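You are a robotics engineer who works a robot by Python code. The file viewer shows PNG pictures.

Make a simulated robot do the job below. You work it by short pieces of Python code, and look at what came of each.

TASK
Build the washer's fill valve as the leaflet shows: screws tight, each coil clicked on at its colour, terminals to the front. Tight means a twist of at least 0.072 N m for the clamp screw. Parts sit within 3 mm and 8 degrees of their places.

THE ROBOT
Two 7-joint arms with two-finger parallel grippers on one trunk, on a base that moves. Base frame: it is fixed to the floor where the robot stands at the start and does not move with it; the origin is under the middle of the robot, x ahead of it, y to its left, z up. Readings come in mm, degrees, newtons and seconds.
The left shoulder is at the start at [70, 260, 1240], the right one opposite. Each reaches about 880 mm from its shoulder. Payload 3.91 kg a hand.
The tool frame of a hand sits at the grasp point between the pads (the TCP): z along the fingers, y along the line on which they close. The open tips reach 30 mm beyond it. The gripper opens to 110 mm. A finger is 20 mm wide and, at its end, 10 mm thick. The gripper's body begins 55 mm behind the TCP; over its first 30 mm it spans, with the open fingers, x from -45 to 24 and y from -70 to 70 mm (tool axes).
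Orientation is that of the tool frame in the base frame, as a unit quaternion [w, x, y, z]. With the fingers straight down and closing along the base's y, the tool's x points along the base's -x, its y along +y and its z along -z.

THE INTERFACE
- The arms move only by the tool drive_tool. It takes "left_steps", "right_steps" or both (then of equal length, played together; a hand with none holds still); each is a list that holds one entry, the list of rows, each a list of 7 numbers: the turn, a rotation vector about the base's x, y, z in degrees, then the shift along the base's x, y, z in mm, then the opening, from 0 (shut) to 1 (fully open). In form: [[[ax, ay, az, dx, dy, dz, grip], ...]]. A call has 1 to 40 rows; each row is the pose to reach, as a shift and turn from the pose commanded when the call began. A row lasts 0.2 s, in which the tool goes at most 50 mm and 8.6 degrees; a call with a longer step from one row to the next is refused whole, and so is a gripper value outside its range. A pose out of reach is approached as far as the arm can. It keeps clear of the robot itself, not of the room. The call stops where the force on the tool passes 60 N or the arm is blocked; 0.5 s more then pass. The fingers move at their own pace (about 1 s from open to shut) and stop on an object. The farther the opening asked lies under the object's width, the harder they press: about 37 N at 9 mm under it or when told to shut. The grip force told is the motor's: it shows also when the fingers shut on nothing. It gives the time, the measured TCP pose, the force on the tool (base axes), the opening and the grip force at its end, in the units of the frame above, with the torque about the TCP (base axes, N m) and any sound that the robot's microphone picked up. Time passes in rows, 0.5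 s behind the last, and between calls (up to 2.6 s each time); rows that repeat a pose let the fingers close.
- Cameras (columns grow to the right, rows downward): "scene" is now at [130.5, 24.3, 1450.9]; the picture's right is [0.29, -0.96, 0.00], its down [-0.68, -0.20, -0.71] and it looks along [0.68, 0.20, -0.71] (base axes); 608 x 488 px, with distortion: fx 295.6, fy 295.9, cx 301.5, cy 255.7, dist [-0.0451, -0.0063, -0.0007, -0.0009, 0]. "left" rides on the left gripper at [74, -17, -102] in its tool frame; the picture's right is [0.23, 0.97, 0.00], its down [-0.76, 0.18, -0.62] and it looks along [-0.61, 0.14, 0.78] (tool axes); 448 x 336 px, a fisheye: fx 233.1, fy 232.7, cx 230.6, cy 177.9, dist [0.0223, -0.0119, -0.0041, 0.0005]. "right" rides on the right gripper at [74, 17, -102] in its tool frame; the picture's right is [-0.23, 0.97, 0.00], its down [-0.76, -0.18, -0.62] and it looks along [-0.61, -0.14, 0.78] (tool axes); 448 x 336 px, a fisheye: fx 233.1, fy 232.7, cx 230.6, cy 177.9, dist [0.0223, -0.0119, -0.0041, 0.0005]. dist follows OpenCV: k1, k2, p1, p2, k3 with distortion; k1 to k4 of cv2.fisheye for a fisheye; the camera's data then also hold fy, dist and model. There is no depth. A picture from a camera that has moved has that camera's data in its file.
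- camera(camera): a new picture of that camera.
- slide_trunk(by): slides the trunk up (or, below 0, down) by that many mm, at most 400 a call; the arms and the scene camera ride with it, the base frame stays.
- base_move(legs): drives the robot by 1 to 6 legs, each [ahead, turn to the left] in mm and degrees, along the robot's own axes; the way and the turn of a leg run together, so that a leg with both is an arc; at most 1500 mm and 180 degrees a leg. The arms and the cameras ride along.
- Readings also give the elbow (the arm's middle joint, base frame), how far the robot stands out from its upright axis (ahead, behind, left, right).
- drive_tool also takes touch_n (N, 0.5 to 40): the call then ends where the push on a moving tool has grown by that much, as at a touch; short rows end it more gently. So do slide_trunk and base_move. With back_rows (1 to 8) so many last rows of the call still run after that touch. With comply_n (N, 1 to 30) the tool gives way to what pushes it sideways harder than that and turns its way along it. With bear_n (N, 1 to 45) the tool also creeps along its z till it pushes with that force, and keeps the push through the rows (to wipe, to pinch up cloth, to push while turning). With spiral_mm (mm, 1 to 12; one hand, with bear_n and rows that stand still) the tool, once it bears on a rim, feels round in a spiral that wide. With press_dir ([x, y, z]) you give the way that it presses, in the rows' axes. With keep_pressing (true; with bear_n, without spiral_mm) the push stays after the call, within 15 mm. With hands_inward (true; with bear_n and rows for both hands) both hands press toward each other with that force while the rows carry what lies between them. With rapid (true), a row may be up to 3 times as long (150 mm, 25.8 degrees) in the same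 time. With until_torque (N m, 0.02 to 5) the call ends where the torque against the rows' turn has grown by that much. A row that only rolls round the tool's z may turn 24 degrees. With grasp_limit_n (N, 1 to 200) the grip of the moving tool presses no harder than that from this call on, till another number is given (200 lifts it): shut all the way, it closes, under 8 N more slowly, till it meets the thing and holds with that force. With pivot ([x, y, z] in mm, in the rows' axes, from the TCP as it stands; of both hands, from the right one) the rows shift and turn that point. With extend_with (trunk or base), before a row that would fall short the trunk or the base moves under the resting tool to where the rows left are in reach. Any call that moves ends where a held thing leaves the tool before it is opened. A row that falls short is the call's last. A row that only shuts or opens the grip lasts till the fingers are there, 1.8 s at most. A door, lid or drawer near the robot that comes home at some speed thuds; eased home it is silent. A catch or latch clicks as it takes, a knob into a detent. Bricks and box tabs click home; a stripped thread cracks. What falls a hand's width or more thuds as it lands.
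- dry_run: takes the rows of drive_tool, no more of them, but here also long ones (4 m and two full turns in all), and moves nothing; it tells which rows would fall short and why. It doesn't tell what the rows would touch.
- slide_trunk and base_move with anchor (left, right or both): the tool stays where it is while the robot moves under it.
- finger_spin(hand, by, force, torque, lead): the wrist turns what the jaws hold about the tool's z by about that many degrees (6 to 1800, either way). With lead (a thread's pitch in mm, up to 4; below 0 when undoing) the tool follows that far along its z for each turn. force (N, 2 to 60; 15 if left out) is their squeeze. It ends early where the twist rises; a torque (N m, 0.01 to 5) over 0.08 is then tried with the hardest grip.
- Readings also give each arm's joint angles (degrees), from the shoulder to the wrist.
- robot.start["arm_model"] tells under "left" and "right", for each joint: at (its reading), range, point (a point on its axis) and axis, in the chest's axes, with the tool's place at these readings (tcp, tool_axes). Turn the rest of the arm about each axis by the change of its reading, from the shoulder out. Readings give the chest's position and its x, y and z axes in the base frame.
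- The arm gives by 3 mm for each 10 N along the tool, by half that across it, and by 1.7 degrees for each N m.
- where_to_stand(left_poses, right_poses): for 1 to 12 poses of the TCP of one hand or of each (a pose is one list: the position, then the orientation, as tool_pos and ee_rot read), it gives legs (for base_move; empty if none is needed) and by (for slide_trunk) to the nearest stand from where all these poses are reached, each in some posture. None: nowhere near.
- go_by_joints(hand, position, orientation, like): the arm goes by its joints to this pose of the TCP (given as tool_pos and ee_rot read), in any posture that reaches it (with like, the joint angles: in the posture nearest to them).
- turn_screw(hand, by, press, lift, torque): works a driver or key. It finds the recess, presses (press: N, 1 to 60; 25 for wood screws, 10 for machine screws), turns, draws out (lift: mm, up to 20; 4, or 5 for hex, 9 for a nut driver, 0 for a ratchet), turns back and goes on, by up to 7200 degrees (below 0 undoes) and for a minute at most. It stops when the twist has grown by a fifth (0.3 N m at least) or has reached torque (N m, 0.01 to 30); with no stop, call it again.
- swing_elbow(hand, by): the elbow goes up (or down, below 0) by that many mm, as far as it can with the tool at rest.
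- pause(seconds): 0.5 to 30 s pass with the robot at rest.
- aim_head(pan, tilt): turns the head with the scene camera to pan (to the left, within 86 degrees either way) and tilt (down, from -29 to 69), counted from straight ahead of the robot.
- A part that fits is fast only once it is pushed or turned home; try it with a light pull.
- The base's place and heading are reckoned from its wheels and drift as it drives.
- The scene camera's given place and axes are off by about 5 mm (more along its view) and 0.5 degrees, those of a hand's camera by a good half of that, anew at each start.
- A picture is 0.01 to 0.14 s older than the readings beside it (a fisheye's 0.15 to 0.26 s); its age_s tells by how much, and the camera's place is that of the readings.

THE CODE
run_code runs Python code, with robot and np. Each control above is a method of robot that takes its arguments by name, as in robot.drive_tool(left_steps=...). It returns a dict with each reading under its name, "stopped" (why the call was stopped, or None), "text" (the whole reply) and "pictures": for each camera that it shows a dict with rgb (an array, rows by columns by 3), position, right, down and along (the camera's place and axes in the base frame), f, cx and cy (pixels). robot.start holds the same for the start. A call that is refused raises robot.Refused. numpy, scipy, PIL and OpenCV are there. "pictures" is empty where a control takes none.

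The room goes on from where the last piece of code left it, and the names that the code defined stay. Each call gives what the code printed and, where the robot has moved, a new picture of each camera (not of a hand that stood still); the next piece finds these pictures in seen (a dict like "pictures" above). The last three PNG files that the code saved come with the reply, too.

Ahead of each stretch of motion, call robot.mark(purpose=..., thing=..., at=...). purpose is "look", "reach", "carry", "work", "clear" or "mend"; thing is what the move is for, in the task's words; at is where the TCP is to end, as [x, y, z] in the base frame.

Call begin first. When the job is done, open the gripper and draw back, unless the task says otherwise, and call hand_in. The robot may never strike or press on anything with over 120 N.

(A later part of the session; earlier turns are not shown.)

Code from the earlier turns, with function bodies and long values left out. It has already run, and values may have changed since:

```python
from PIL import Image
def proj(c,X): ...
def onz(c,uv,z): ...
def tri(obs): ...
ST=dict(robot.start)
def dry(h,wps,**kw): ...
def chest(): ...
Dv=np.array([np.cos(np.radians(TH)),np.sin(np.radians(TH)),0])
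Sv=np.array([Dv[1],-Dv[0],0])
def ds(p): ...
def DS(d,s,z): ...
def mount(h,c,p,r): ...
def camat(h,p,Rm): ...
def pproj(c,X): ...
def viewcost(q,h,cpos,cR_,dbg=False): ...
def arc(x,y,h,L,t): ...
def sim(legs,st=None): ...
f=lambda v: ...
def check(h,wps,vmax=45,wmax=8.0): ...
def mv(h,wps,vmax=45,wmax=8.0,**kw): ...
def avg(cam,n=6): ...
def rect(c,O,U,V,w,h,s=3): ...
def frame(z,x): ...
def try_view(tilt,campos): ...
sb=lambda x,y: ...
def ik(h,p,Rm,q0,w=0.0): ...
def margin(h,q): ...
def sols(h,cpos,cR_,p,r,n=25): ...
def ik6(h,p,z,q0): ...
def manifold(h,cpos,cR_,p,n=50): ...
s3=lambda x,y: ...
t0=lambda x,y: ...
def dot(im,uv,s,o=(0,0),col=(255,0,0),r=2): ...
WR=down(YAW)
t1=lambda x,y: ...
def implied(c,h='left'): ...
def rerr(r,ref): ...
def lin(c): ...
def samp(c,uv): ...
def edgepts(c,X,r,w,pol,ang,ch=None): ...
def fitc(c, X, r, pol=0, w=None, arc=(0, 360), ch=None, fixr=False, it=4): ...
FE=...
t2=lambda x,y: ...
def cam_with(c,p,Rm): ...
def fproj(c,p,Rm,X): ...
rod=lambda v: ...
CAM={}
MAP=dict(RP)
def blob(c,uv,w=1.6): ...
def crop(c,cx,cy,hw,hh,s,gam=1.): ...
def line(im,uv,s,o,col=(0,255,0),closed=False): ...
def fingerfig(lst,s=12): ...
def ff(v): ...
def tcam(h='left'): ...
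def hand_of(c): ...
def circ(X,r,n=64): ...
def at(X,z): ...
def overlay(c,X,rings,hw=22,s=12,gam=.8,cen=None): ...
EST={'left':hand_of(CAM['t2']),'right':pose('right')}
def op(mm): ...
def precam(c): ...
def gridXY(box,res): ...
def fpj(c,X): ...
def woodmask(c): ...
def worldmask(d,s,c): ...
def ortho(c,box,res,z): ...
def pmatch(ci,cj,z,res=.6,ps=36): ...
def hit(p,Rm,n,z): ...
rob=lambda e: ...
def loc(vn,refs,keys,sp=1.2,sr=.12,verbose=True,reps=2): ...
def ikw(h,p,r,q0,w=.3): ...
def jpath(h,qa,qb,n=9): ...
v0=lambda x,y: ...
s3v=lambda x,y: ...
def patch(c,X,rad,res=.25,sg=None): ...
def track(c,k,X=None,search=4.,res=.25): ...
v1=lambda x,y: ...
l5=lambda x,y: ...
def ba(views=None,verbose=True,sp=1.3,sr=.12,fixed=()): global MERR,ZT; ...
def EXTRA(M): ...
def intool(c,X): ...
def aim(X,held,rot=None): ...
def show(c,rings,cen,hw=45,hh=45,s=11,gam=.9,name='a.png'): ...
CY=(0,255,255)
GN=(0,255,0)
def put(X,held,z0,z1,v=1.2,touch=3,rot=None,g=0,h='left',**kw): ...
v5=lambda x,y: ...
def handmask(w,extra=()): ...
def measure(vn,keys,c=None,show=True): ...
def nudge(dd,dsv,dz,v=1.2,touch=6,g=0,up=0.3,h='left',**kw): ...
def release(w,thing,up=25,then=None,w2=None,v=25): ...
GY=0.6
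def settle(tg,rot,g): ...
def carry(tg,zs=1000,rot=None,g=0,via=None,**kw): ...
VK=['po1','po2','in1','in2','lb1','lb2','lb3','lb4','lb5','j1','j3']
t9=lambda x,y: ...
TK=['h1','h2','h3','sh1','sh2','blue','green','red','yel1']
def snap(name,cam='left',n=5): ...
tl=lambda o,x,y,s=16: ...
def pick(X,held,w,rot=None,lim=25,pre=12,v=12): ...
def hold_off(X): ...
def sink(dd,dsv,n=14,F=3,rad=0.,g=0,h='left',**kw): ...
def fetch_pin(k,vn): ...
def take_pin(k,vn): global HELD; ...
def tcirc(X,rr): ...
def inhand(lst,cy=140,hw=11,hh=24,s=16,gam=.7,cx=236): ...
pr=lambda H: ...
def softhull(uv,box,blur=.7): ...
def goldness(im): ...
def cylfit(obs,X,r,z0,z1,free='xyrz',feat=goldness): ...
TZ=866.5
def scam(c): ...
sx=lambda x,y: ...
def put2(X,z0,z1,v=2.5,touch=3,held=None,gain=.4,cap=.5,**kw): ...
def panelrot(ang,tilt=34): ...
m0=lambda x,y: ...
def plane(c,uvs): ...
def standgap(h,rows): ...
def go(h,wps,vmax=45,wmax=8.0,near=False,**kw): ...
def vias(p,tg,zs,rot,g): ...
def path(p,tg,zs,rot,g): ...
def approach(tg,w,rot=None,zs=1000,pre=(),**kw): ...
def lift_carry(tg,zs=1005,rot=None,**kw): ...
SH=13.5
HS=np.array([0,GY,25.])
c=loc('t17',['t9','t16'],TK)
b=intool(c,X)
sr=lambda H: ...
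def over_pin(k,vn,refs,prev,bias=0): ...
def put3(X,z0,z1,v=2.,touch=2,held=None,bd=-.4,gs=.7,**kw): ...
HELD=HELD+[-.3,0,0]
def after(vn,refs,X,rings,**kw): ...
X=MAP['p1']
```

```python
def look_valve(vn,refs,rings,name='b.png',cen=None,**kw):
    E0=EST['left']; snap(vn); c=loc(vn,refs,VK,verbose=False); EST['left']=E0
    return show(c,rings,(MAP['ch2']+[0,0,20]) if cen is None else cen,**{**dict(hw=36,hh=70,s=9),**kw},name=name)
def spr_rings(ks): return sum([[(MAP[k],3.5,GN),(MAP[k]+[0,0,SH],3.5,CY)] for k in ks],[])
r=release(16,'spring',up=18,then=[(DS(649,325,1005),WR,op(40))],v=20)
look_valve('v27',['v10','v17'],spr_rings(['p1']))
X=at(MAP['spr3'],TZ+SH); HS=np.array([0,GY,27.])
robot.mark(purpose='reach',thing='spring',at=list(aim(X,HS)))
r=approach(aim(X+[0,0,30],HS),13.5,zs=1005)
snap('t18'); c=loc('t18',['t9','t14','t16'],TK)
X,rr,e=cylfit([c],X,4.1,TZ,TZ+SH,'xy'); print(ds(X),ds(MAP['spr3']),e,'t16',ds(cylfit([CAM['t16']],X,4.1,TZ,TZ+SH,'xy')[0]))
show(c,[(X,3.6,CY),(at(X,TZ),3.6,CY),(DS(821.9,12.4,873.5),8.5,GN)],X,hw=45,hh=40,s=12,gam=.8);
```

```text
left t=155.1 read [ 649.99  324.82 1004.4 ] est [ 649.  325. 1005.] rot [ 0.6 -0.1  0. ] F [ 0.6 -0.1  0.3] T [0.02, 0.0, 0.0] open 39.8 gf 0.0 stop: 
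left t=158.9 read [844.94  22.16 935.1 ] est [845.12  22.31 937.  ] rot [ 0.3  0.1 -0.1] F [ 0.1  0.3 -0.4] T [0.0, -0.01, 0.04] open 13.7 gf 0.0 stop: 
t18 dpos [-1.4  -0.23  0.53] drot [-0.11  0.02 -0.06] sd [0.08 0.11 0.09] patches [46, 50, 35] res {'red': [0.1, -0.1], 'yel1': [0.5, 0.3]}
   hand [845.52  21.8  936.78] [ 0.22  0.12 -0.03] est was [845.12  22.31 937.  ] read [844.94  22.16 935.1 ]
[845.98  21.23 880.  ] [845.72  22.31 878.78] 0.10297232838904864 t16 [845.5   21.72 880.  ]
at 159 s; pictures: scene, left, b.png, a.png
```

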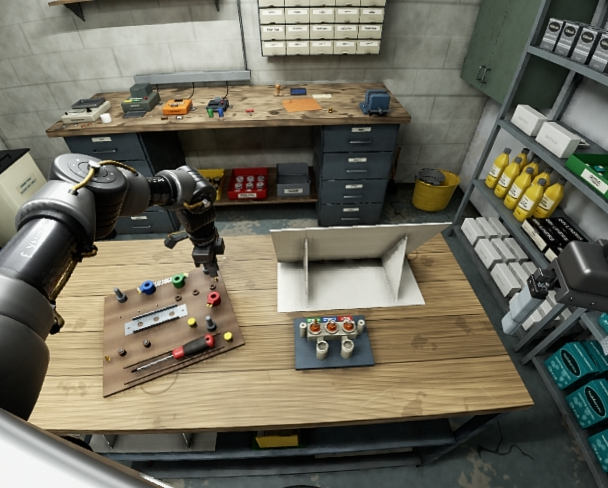

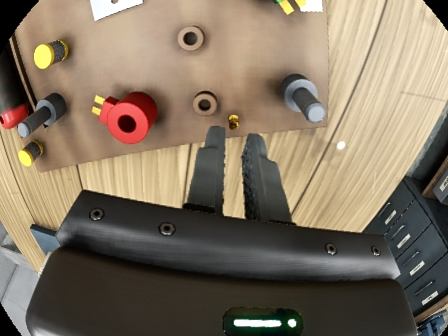

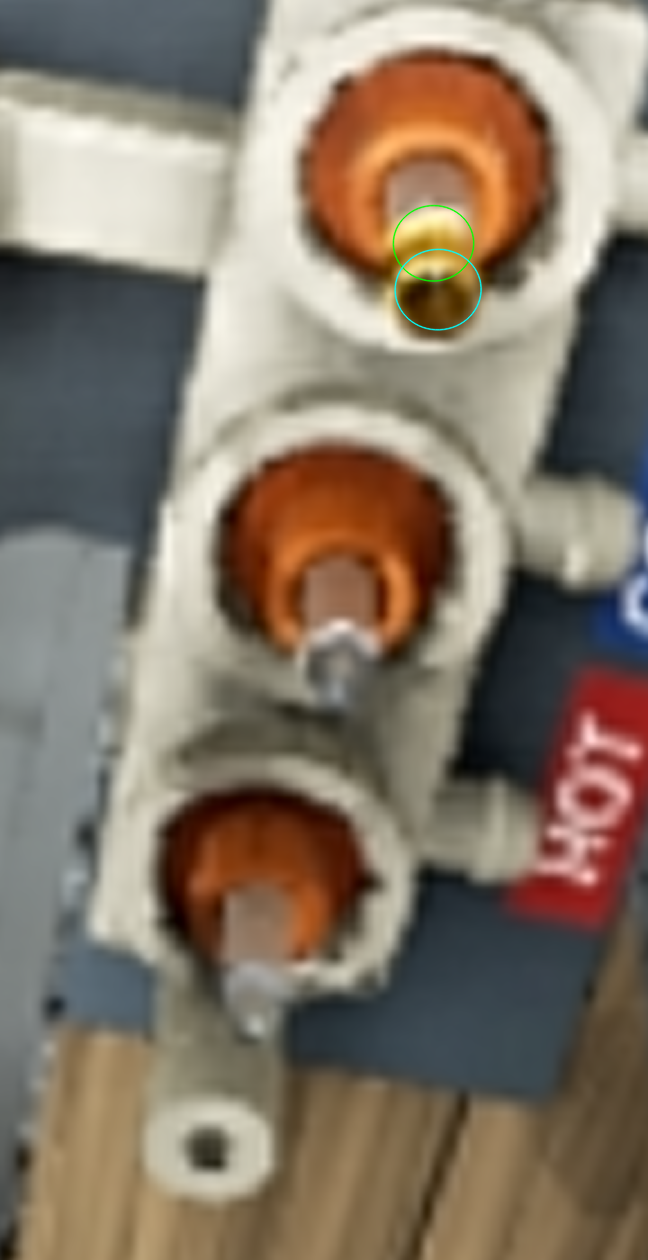

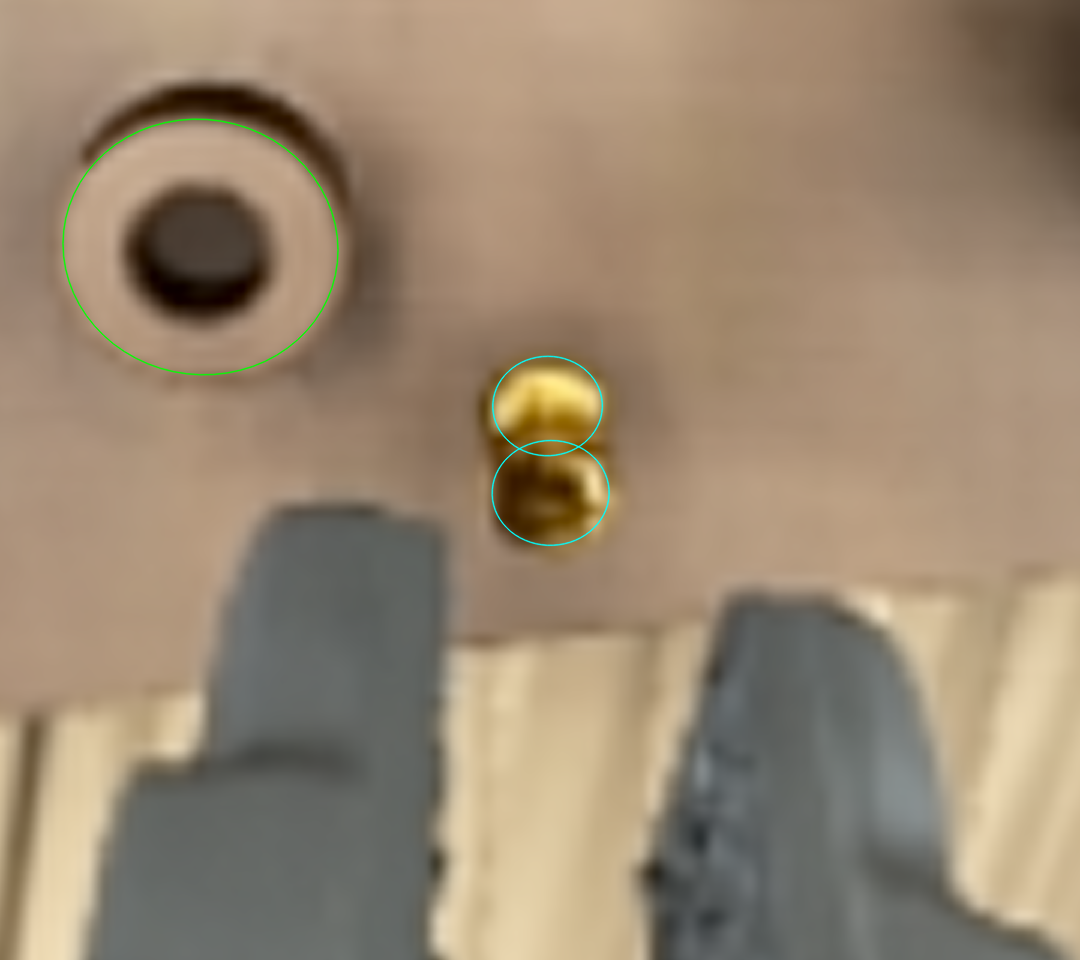

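```python
X=DS(845.85,21.35,TZ+SH); HS=np.array([0,GY,27.6])
pick(X,HS,13,lim=15,pre=14,v=9)
snap('t19'); c=loc('t19',['t14','t18'],TK); b=intool(c,X); print('before grip',b); HELD=np.array([b[0],.55,b[2]+SH]); assert 5<ST['left_opening']<8.5
over_pin('p2','v28',['v10','v18'],'t19',bias=-.7)
```

```text
left t=161.2 read [843.94  21.72 906.6 ] est [845.25  21.35 907.6 ] rot [ 0.2  0.  -0.2] F [-0.2  0.1  0.6] T [0.02, 0.03, 0.0] open 6.7 gf 31.7 stop: 
t19 dpos [-0.21 -0.6  -0.63] drot [ 0.05  0.06 -0.06] sd [0.07 0.1  0.09] patches [44, 45] res {'red': [0.0, -0.0]}
   hand [844.83  21.03 907.47] [ 0.    0.02 -0.1 ] est was [845.25  21.35 907.6 ] read [843.94  21.72 906.6 ]
before grip [-0.32  1.02 27.47]
left t=165.7 read [648.  346.2 980.1] est [649.32 344.8  981.06] rot [ 0.2  0.  -0.2] F [ 0.4 -0.5  0. ] T [-0.02, 0.01, 0.02] open 6.6 gf 31.4 stop: 
v28 dpos [0.16 0.44 1.3 ] drot [-0.06  0.04  0.14] sd [0.17 0.12 0.06] patches [33, 35] res {'po1': [0.1, -0.1], 'in1': [-0.2, -0.2], 'in2': [0.2, 0.1], 'lb1': [-0.0, -0.0], 'lb2': [-0.0, 0.3], 'lb3': [-0.1, 0.1], 'lb5': [0.0, 0.0], 'j3': [0.1, 0.2]}
   hand [649.51 345.93 982.3 ] [-0.    0.01 -0.01] est was [649.32 344.8  981.06] read [648.  346.2 980.1]
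offset [ 0.19  0.43 15.24]
at 166 s; pictures: scene, left, b.png, a.png
```

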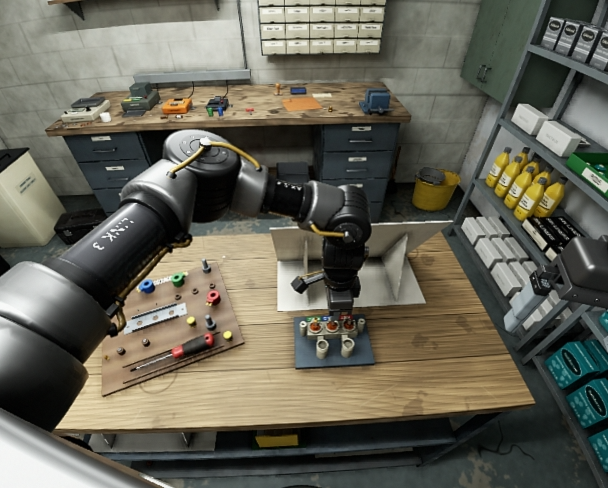

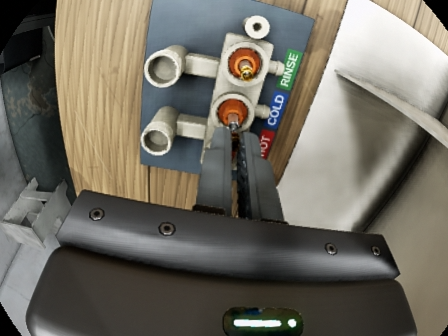

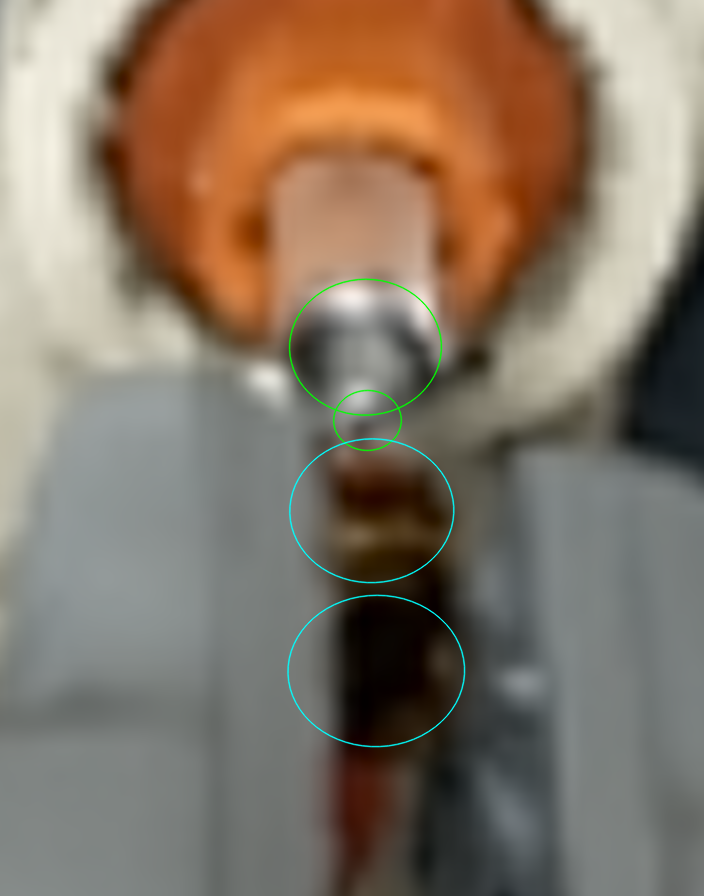

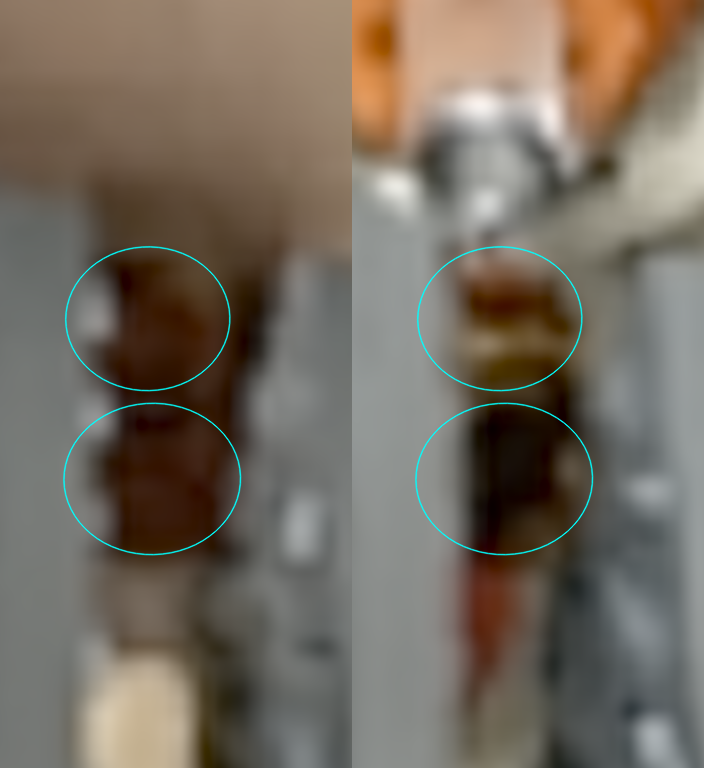

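```python
HELD=HELD+[-.35,0,0]; X=MAP['p2']-.2*Dv
r=put3(X,12,-2.5,bd=-.2,gs=.85)
after('v29',['v18','v28'],X,lambda Xh:[(X,3.5,GN),(Xh,3.5,CY),(Xh+[0,0,SH],3.5,CY)]);
```

```text
correct by [-0.59 -0.66]
left t=168.1 read [648.9  344.63 968.7 ] est [648.9  344.63 968.7 ] rot [ 0.2  0.  -0.2] F [-0.4  0.   0.5] T [-0.02, 0.03, -0.02] open 6.6 gf 31.8 stop: stopped in row 9 (left hand): the force on the tool changed by as much as w
v29 dpos [-0.5  -0.2  -0.02] drot [-0.15  0.11 -0.03] sd [0.16 0.13 0.12] patches [34, 34] res {'po1': [0.1, -0.1], 'in1': [-0.1, -0.2], 'in2': [0.2, 0.0], 'lb1': [-0.1, 0.0], 'lb2': [-0.0, 0.3], 'lb3': [-0.1, 0.1], 'lb5': [-0.1, 0.0], 'j3': [-0.1, 0.3]}
   hand [649.15 345.59 969.06] [ 0.02  0.02 -0.01] est was [648.9  344.63 968.7 ] read [648.9  344.63 968.7 ]
offset [0.05 0.43 2.  ]
at 168 s; pictures: scene, left, a.png
```

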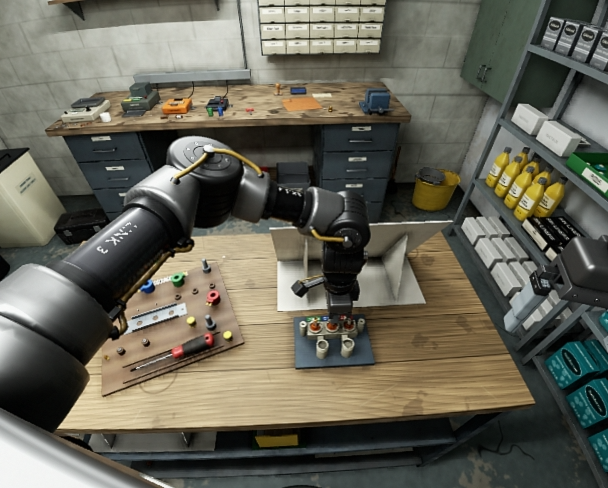

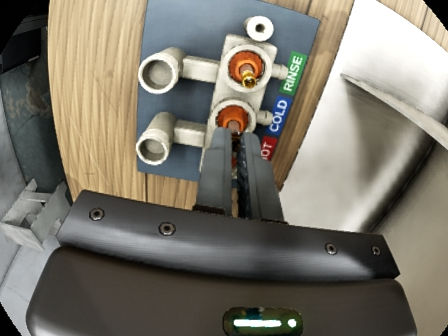

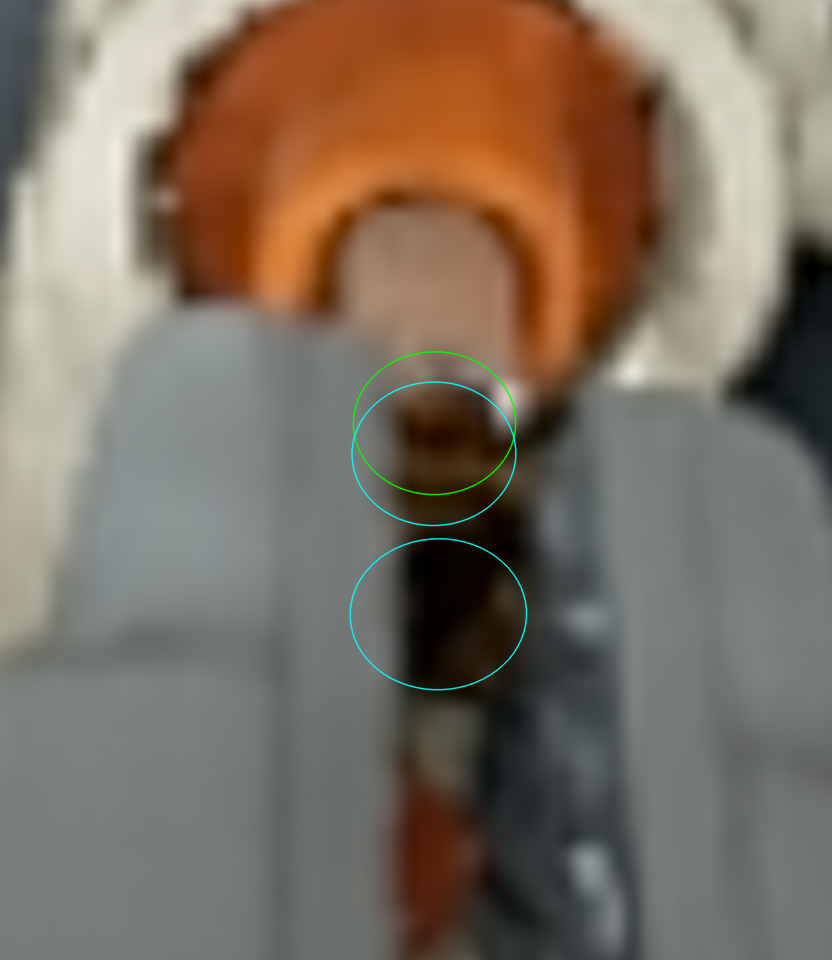

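```python
r=release(16,'spring',up=18,then=[(DS(649,365,1005),WR,op(40))],v=20)
look_valve('v30',['v10','v20'],spr_rings(['p1','p2']))
X=at(MAP['spr1'],TZ+SH); HS=np.array([0,GY,26.])
robot.mark(purpose='reach',thing='spring',at=list(aim(X,HS)))
r=approach(aim(X+[0,0,30],HS),17,zs=1005)
TK=['h1','h2','h3','sh1','sh2','blue','green','red','pg1','pg2','pg3']
snap('t20'); c=loc('t20',['t2','t4','t5'],TK)
X,rr,e=cylfit([c],X,4.1,TZ,TZ+SH,'xy'); print(ds(X),ds(MAP['spr1']),e)
show(c,[(X,3.6,CY),(at(X,TZ),3.6,CY)],X,hw=45,hh=40,s=12,gam=.8);
```

```text
left t=169.7 read [ 648.28  364.86 1003.4 ] est [ 649.  365. 1005.] rot [ 0.3 -0.  -0.2] F [-0.5  0.8  0. ] T [-0.03, -0.01, -0.04] open 39.7 gf 0.1 stop: 
left t=173.7 read [ 601.75 -213.02  934.9 ] est [ 601.56 -211.81  936.  ] rot [-0.1  0.1 -0.5] F [-0.2 -0.4 -1. ] T [0.0, -0.02, -0.02] open 16.7 gf 0.1 stop: 
t20 dpos [-0.85  1.68 -0.09] drot [-0.09 -0.06 -0.04] sd [0.12 0.13 0.05] patches [23, 20, 38] res {'h1': [-0.1, 0.2], 'sh1': [0.1, -0.1], 'blue': [-0.0, -0.2], 'pg1': [0.0, -0.3], 'pg2': [-0.2, 0.3], 'pg3': [0.1, 0.0]}
   hand [ 601.45 -212.79  936.34] [-0.28 -0.09 -0.16] est was [ 601.56 -211.81  936.  ] read [ 601.75 -213.02  934.9 ]
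[ 602.34 -212.08  880.  ] [ 602.16 -211.81  880.19] 0.09102481715614455
at 174 s; pictures: scene, left, b.png, a.png
```

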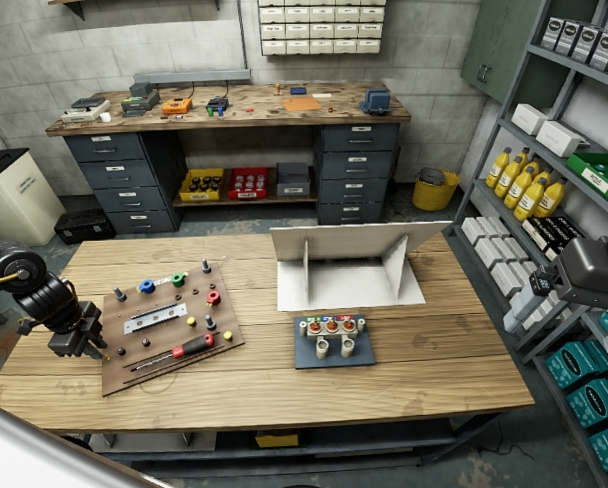

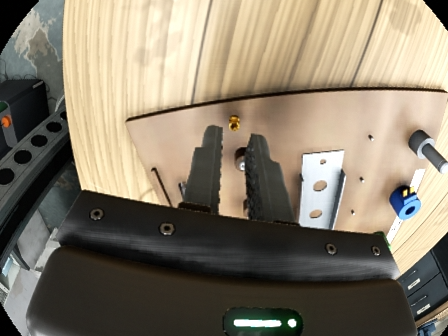

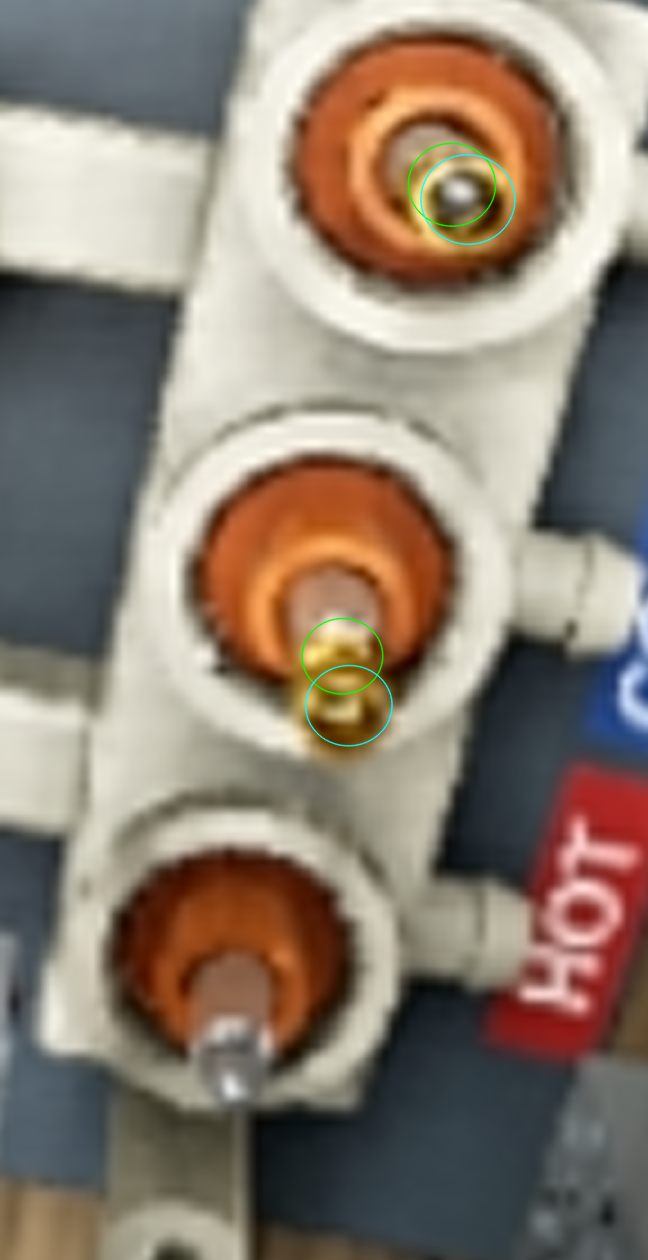

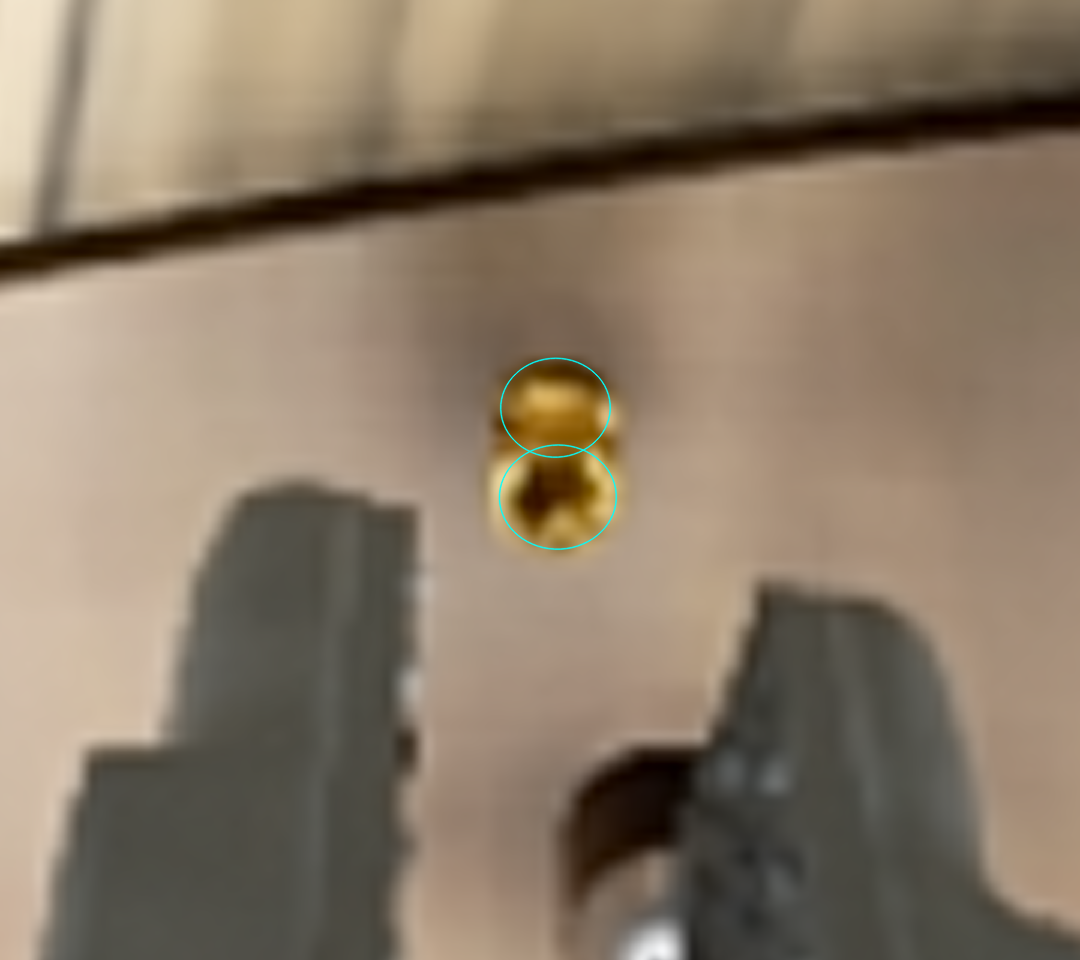

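```python
X=DS(602.3,-211.95,TZ+SH)
pick(X,HS,15,lim=15,pre=14,v=9)
snap('t21'); c=loc('t21',['t4','t20'],TK); b=intool(c,X); print('before grip',b); HELD=np.array([b[0],.55,b[2]+SH]); assert 5<ST['left_opening']<8.5
over_pin('p3','v31',['v13','v24'],'t21',bias=-1.3)
```

```text
left t=176.1 read [ 601.34 -212.33  904.7 ] est [ 601.7  -211.95  906.  ] rot [ 0.3 -0.   0.2] F [-0.2  0.1 -0.4] T [-0.02, -0.01, 0.03] open 6.7 gf 23.6 stop: 
t21 dpos [-0.54  1.12 -0.12] drot [-0.02  0.06 -0.  ] sd [0.12 0.13 0.04] patches [18, 35] res {'h1': [-0.2, 0.1], 'sh1': [-0.1, -0.0], 'pg1': [0.3, -0.3], 'pg2': [0.1, -0.2]}
   hand [ 601.9  -211.35  904.79] [ 0.26 -0.16  0.33] est was [ 601.7  -211.95  906.  ] read [ 601.34 -212.33  904.7 ]
before grip [ 0.49  0.48 24.79]
left t=180.9 read [648.63 386.39 977.9 ] est [648.9  386.23 978.37] rot [ 0.1  0.4 -0.4] F [-0.4  0.6 -0.3] T [-0.02, -0.01, -0.01] open 6.7 gf 23.4 stop: 
v31 dpos [-1.03  0.32  0.96] drot [-0.02 -0.06 -0.02] sd [0.26 0.16 0.14] patches [34, 38] res {'in2': [-0.1, -0.2], 'lb1': [-0.0, 0.0], 'lb3': [-0.0, 0.0], 'lb4': [0.0, 0.1], 'j3': [-0.0, -0.2]}
   hand [648.41 386.95 978.99] [ 0.02  0.19 -0.2 ] est was [648.9  386.23 978.37] read [648.63 386.39 977.9 ]
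offset [-0.36 -0.58 14.61]
at 181 s; pictures: scene, left, b.png, a.png
```

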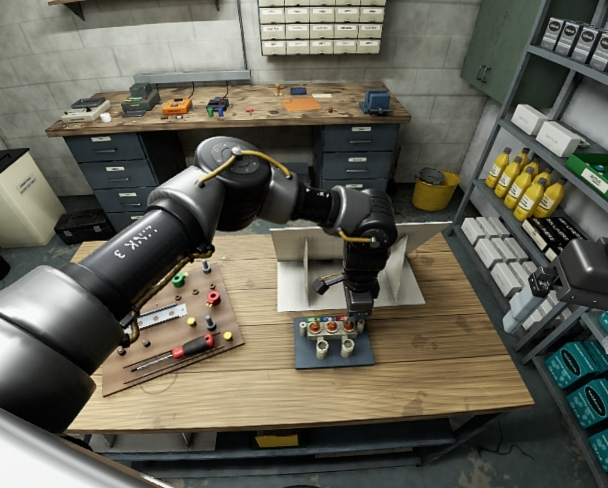

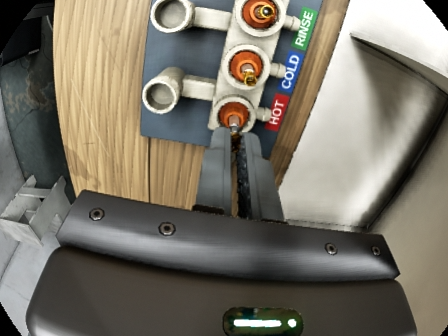

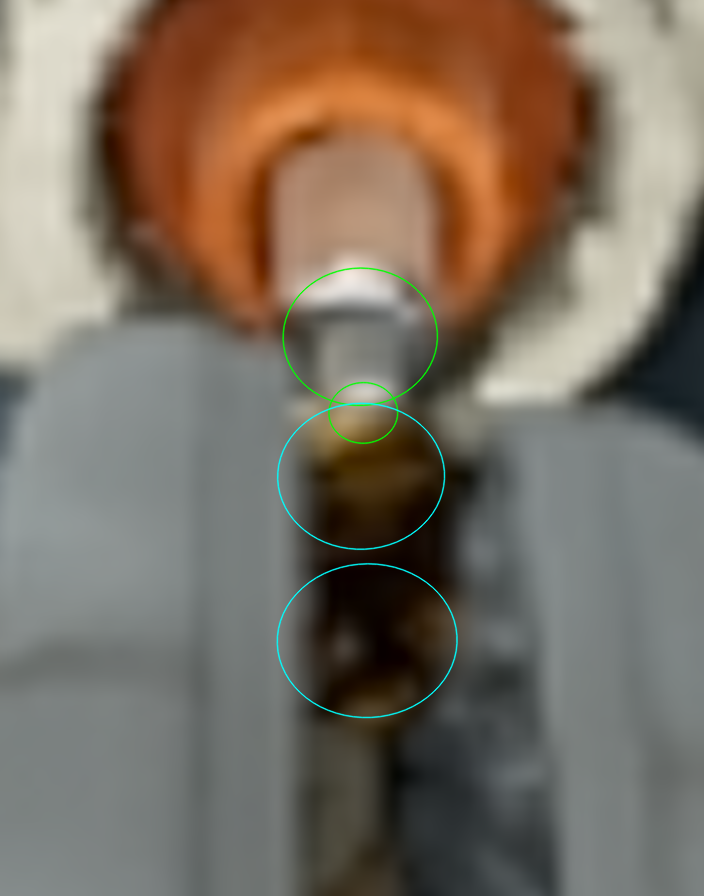

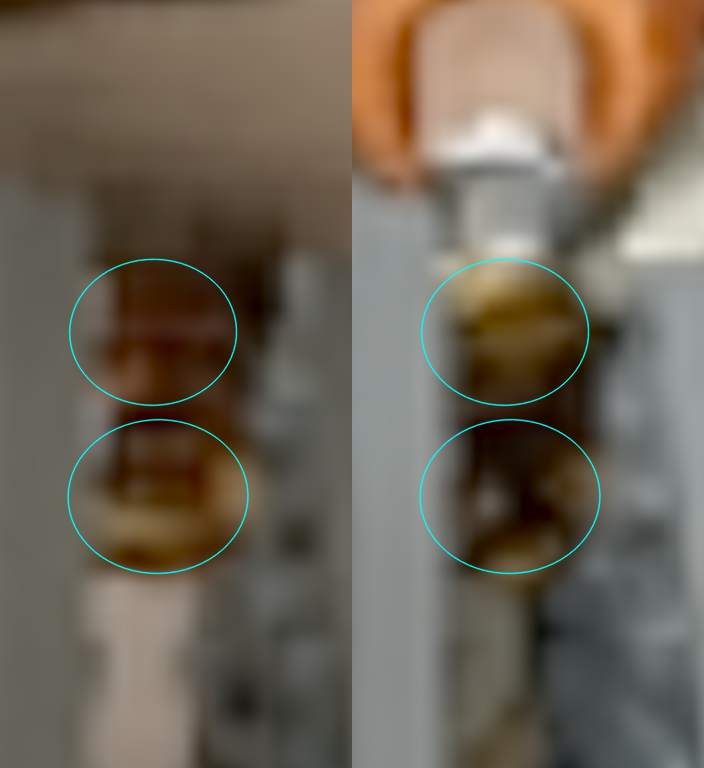

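```python
HELD=HELD+[-.3,0,0]; X=MAP['p3']-.15*Dv-.4*Sv
r=put3(X,11,-2.5,bd=-.3,gs=.85)
after('v32',['v21','v31'],X,lambda Xh:[(X,3.5,GN),(Xh,3.5,CY),(Xh+[0,0,SH],3.5,CY)]);
```

```text
correct by [-0.09 -0.1 ]
left t=183.2 read [648.26 386.23 965.6 ] est [648.26 386.23 965.6 ] rot [ 0.1  0.2 -0.4] F [-0.1 -0.5  0.3] T [0.02, 0.01, -0.03] open 6.7 gf 23.3 stop: stopped in row 9 (left hand): the force on the tool changed by as much as w
v32 dpos [-0.57  0.49 -0.54] drot [-0.04 -0.04  0.  ] sd [0.23 0.15 0.12] patches [36, 37] res {'in2': [-0.1, -0.1], 'lb1': [-0.1, 0.1], 'lb3': [-0.0, -0.0], 'lb4': [0.1, 0.0], 'j3': [-0.1, -0.1]}
   hand [648.14 386.64 966.03] [ 0.06  0.19 -0.21] est was [648.26 386.23 965.6 ] read [648.26 386.23 965.6 ]
offset [-0.48 -0.22  1.66]
at 183 s; pictures: scene, left, a.png
```

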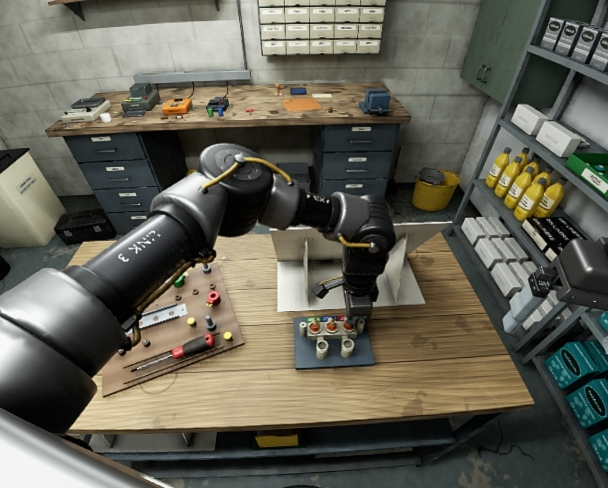

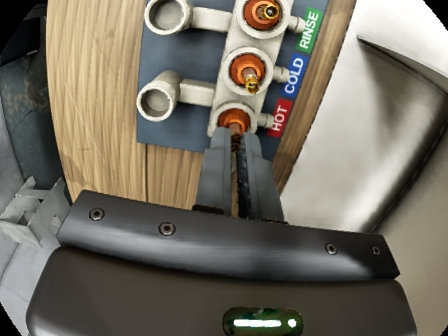

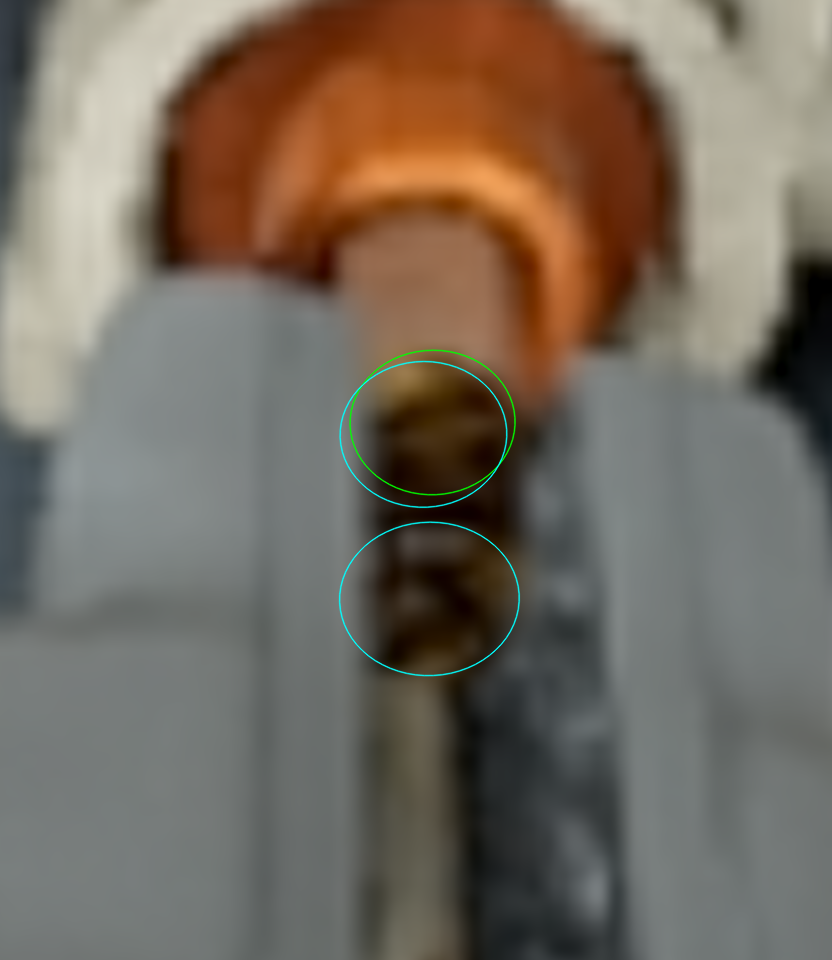

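```python
r=release(16,'spring',up=18,then=[(DS(649,390,1010),WR,op(40))],v=20)
look_valve('v33',['v13','v24'],spr_rings(['p1','p2','p3']),hh=62)
MAP['tube1']=at(MAP['tube1'],914.3); MAP['tube3']=DS(684.5,36.5,914.3)
ims=[]
for vn,k in[('t5','tube1'),('t7','tube1'),('t8','tube1'),('t14','tube2'),('t18','tube2'),('t14','tube3')]:
    c=CAM[vn]; u=proj(c,at(MAP[k],893)); im,o=crop(c,u[0],u[1],30,38,8.5,.7); print(vn,k,o); ims.append(im[:640,:510])
Image.fromarray(np.vstack([np.hstack(ims[:3]),np.hstack(ims[3:])])).save('a.png')
```

```text
left t=184.7 read [ 648.97  387.85 1008.2 ] est [ 649.  390. 1010.] rot [ 0.1  0.4 -0.4] F [-0.5  0.7 -0.1] T [-0.02, 0.03, 0.04] open 39.9 gf 0.0 stop: 
t5 tube1 (317, 113)
t7 tube1 (263, 124)
t8 tube1 (274, 146)
t14 tube2 (298, 83)
t18 tube2 (274, 62)
t14 tube3 (32, 94)
at 185 s; pictures: scene, left, b.png, a.png
```

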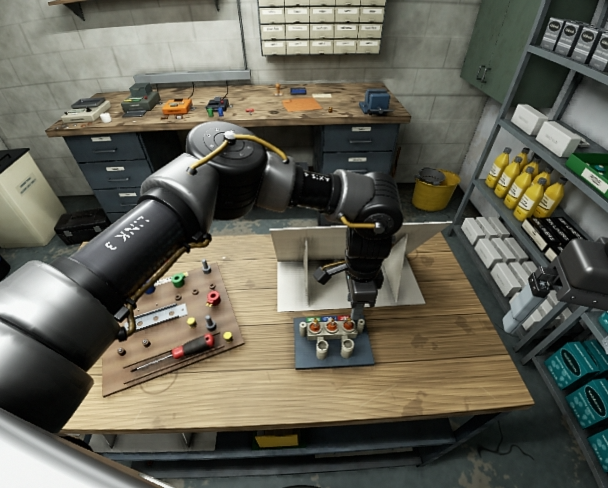

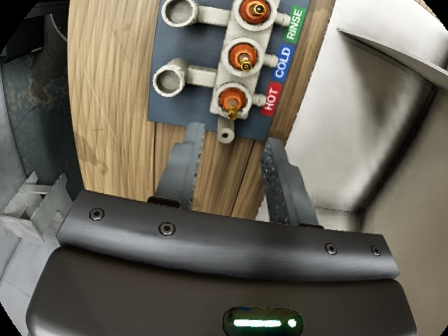

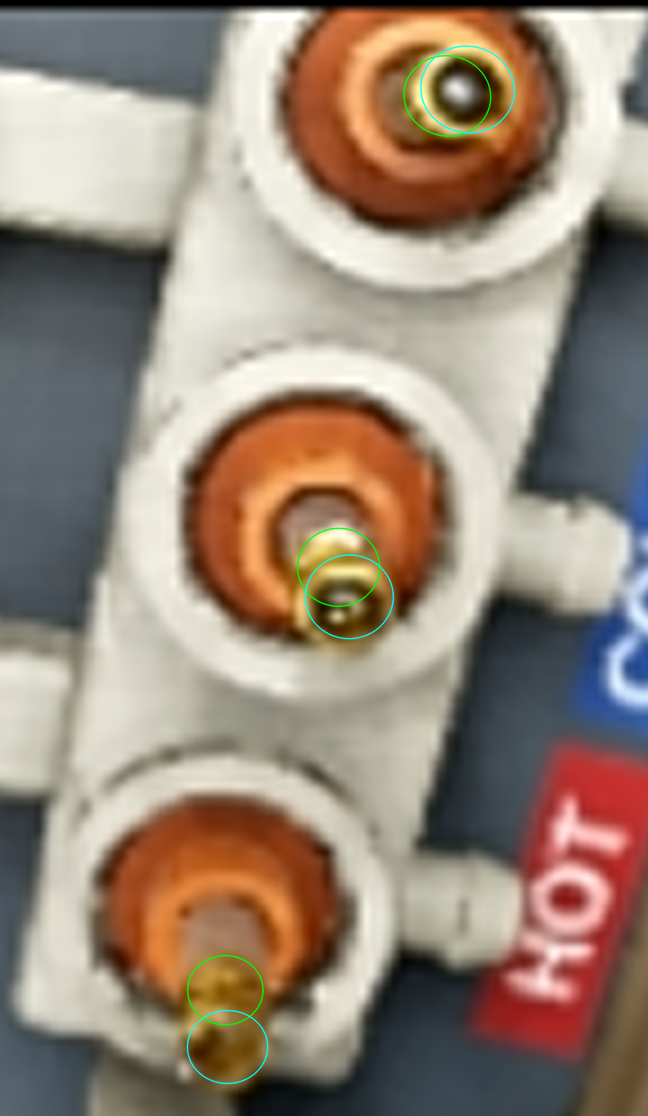

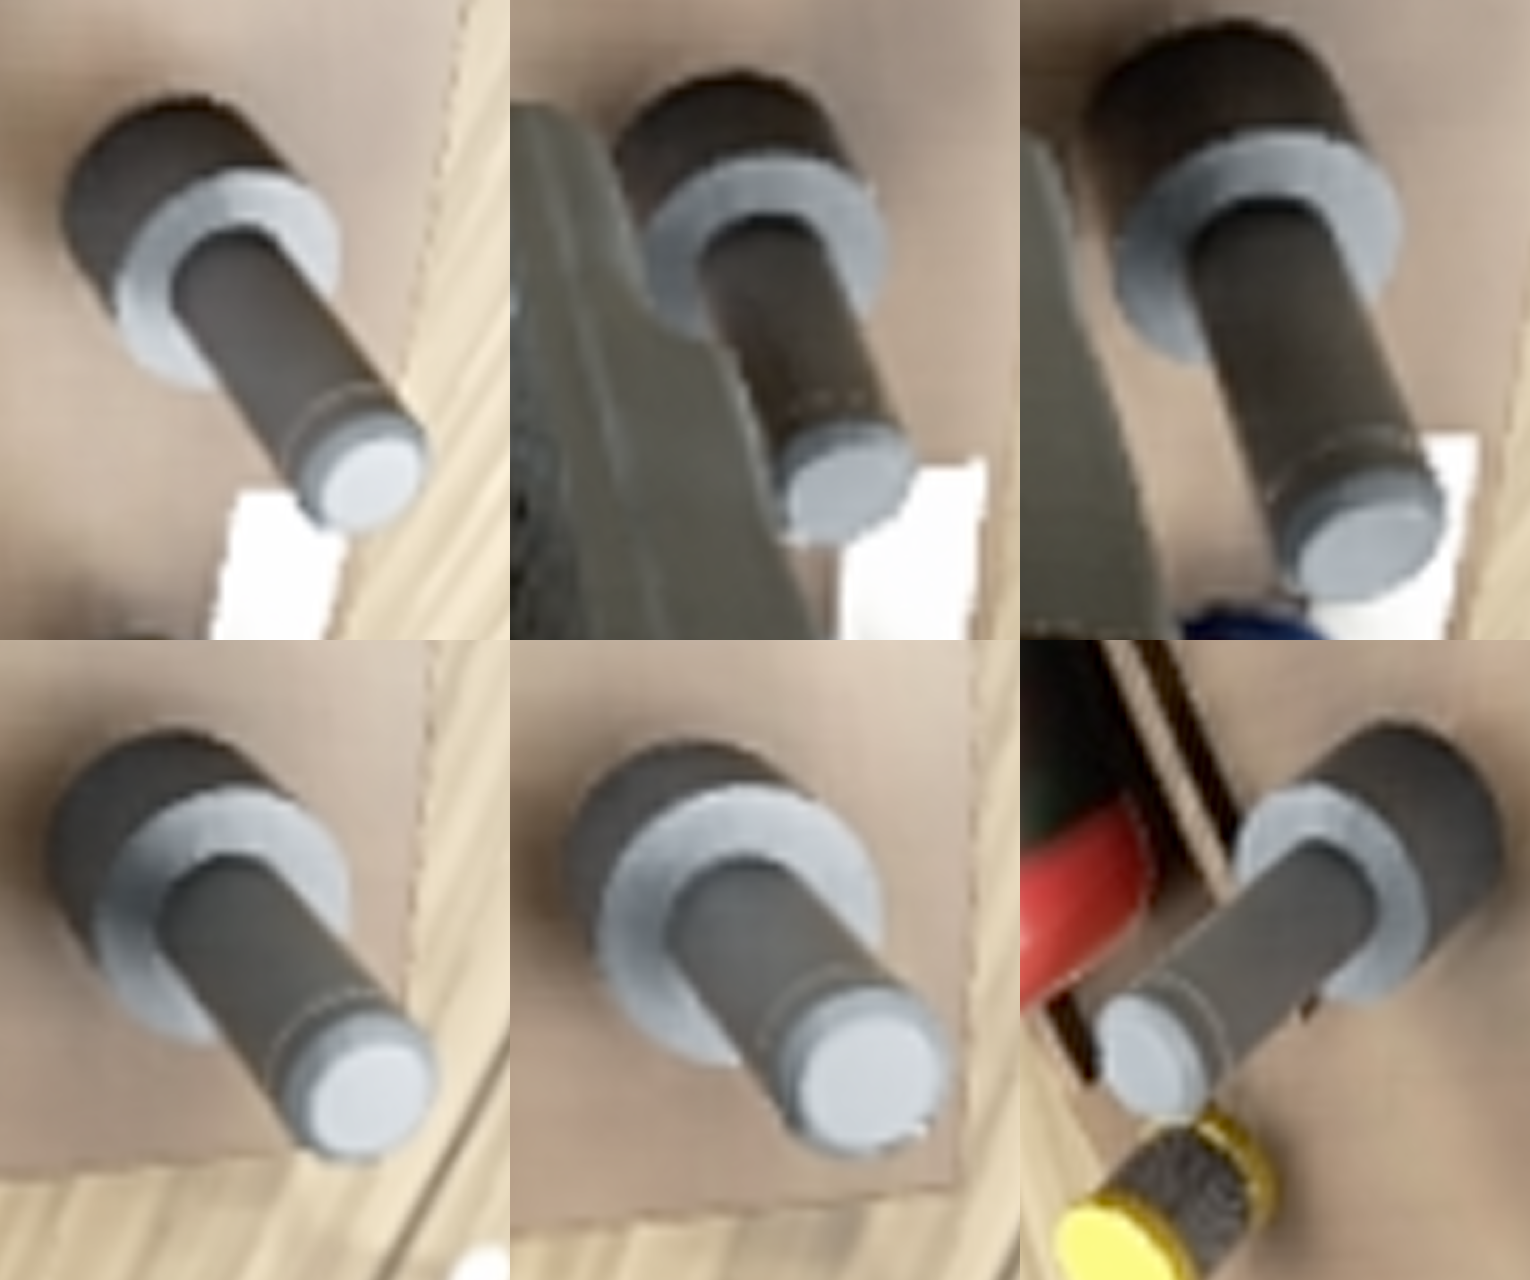

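```python
def facing(c,X,half):
    v=ds(c['position']-X); a=np.degrees(np.arctan2(v[1],v[0])); return (a-half,a+half)
TB={}
for k,lst in[('tube1',[('t5',(372,484)),('t8',(1368-1020,548)),('t1',None),('t2',None),('t20',None)]),('tube2',[('t14',(368,1097-640)),('t18',(869-510,1077-640)),('t9',None),('t12',None),('t16',None)]),('tube3',[('t14',(1143-1020,1060-640)),('t12',None),('t16',None),('t18',None),('t17',None)])]:
    org={('t5','tube1'):(317,113),('t8','tube1'):(274,146),('t14','tube2'):(298,83),('t18','tube2'):(274,62),('t14','tube3'):(32,94)}
    X0=np.mean([onz(CAM[vn],tl(org[vn,k],*a,s=8.5),914.5) for vn,a in lst if a],0)
    for nm,z,r0,pol,half in[('top',914.5,5.1,-1,180),('collar',883,12,-1,105),('base',TZ-1,12,1,75)]:
        ob=[]; rs=[]
        for vn,a in lst:
            c=CAM[vn]; u=proj(c,at(X0,z))
            if not(15<u[0]<433): continue
            try: X,rr,e,n=fitc(c,at(X0,z),r0,pol,arc=facing(c,X0,half),fixr=nm=='base')
            except Exception: continue
            if e<.35: ob.append((c,proj(c,X))); rs.append(round(float(rr),2))
        if len(ob)>1: X,e=tri(ob); print(k,nm,ds(X),rs,np.abs(e).max()); TB[k,nm]=X
```

```text
tube1 top [ 788.73 -243.97  916.38] [4.77, 6.22] 0.7
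tube1 collar [ 788.13 -244.16  883.12] [12.11, 12.4, 12.16, 12.12] 0.4
tube1 base [ 788.26 -244.07  865.83] [12.0, 12.0, 12.0, 12.0] 0.1
tube2 top [886.17 -13.92 915.86] [4.78, 5.01, 4.98, 4.81] 0.1
tube2 collar [886.16 -13.9  882.41] [11.98, 12.21, 11.95, 12.0, 11.9] 0.2
tube2 base [886.1  -13.81 865.54] [12.0, 12.0, 12.0, 12.0, 12.0] 0.3
tube3 top [683.66  34.15 914.  ] [6.65, 6.4] 0.0
tube3 collar [684.24  33.49 882.81] [12.1, 11.97, 12.17, 12.08, 12.28] 0.3
tube3 base [684.22  33.57 865.83] [12.0, 12.0, 12.0, 12.0, 12.0] 0.2
at 185 s; pictures: none, as the robot has not moved
```

```python
TZ=865.7
for k in('tube1','tube2','tube3'): MAP[k]=at((TB[k,'collar']+TB[k,'base'])/2,TZ)
def tube_rings(B,col=CY,up=np.array([0,0,1.])): return [(B,12,col),(B+17*up,12,col),(B+17*up,6.4,col),(B+50.2*up,4.9,col)]
HT=np.array([0,GY,54.5])
def fit_tube(c,B,half=70):
    a,r1,e1,n1=fitc(c,B+[0,0,17],12,-1,arc=facing(c,B,half+15),fixr=True); b,r2,e2,n2=fitc(c,B,12,1,arc=facing(c,B,half),fixr=True)
    print('collar',ds(a-B),round(e1,2),'base',ds(b-B),round(e2,2)); return a,b
def fetch_tube(k,vn,refs):
    B=MAP[k]; robot.mark(purpose='reach',thing='guide tube',at=list(aim(B,HT)))
    approach(aim(B+[0,0,40],HT),28,zs=1015)
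    snap(vn); c=loc(vn,refs,TK); fit_tube(c,B); show(c,tube_rings(B),B+[0,0,25],hw=45,hh=45,s=11,gam=.8)
fetch_tube('tube3','t22',['t9','t16','t14'])
```

```text
left t=188.3 read [682.16  32.4  958.9 ] est [683.63  33.53 960.2 ] rot [-0.2 -0.  -0.2] F [ 0.2 -0.7  0.2] T [-0.01, -0.03, -0.03] open 27.8 gf 0.1 stop: 
t22 dpos [ 0.81  0.14 -0.42] drot [ 0.04  0.08 -0.02] sd [0.1  0.11 0.06] patches [77, 37, 24] res {'sh2': [-0.0, 0.1], 'red': [0.4, -0.1]}
   hand [683.94  32.95 960.23] [-0.12  0.02 -0.  ] est was [683.63  33.53 960.2 ] read [682.16  32.4  958.9 ]
collar [-0.04 -0.09 17.  ] 0.21 base [-0.24  0.09  0.  ] 0.14
at 188 s; pictures: scene, left, a.png
```

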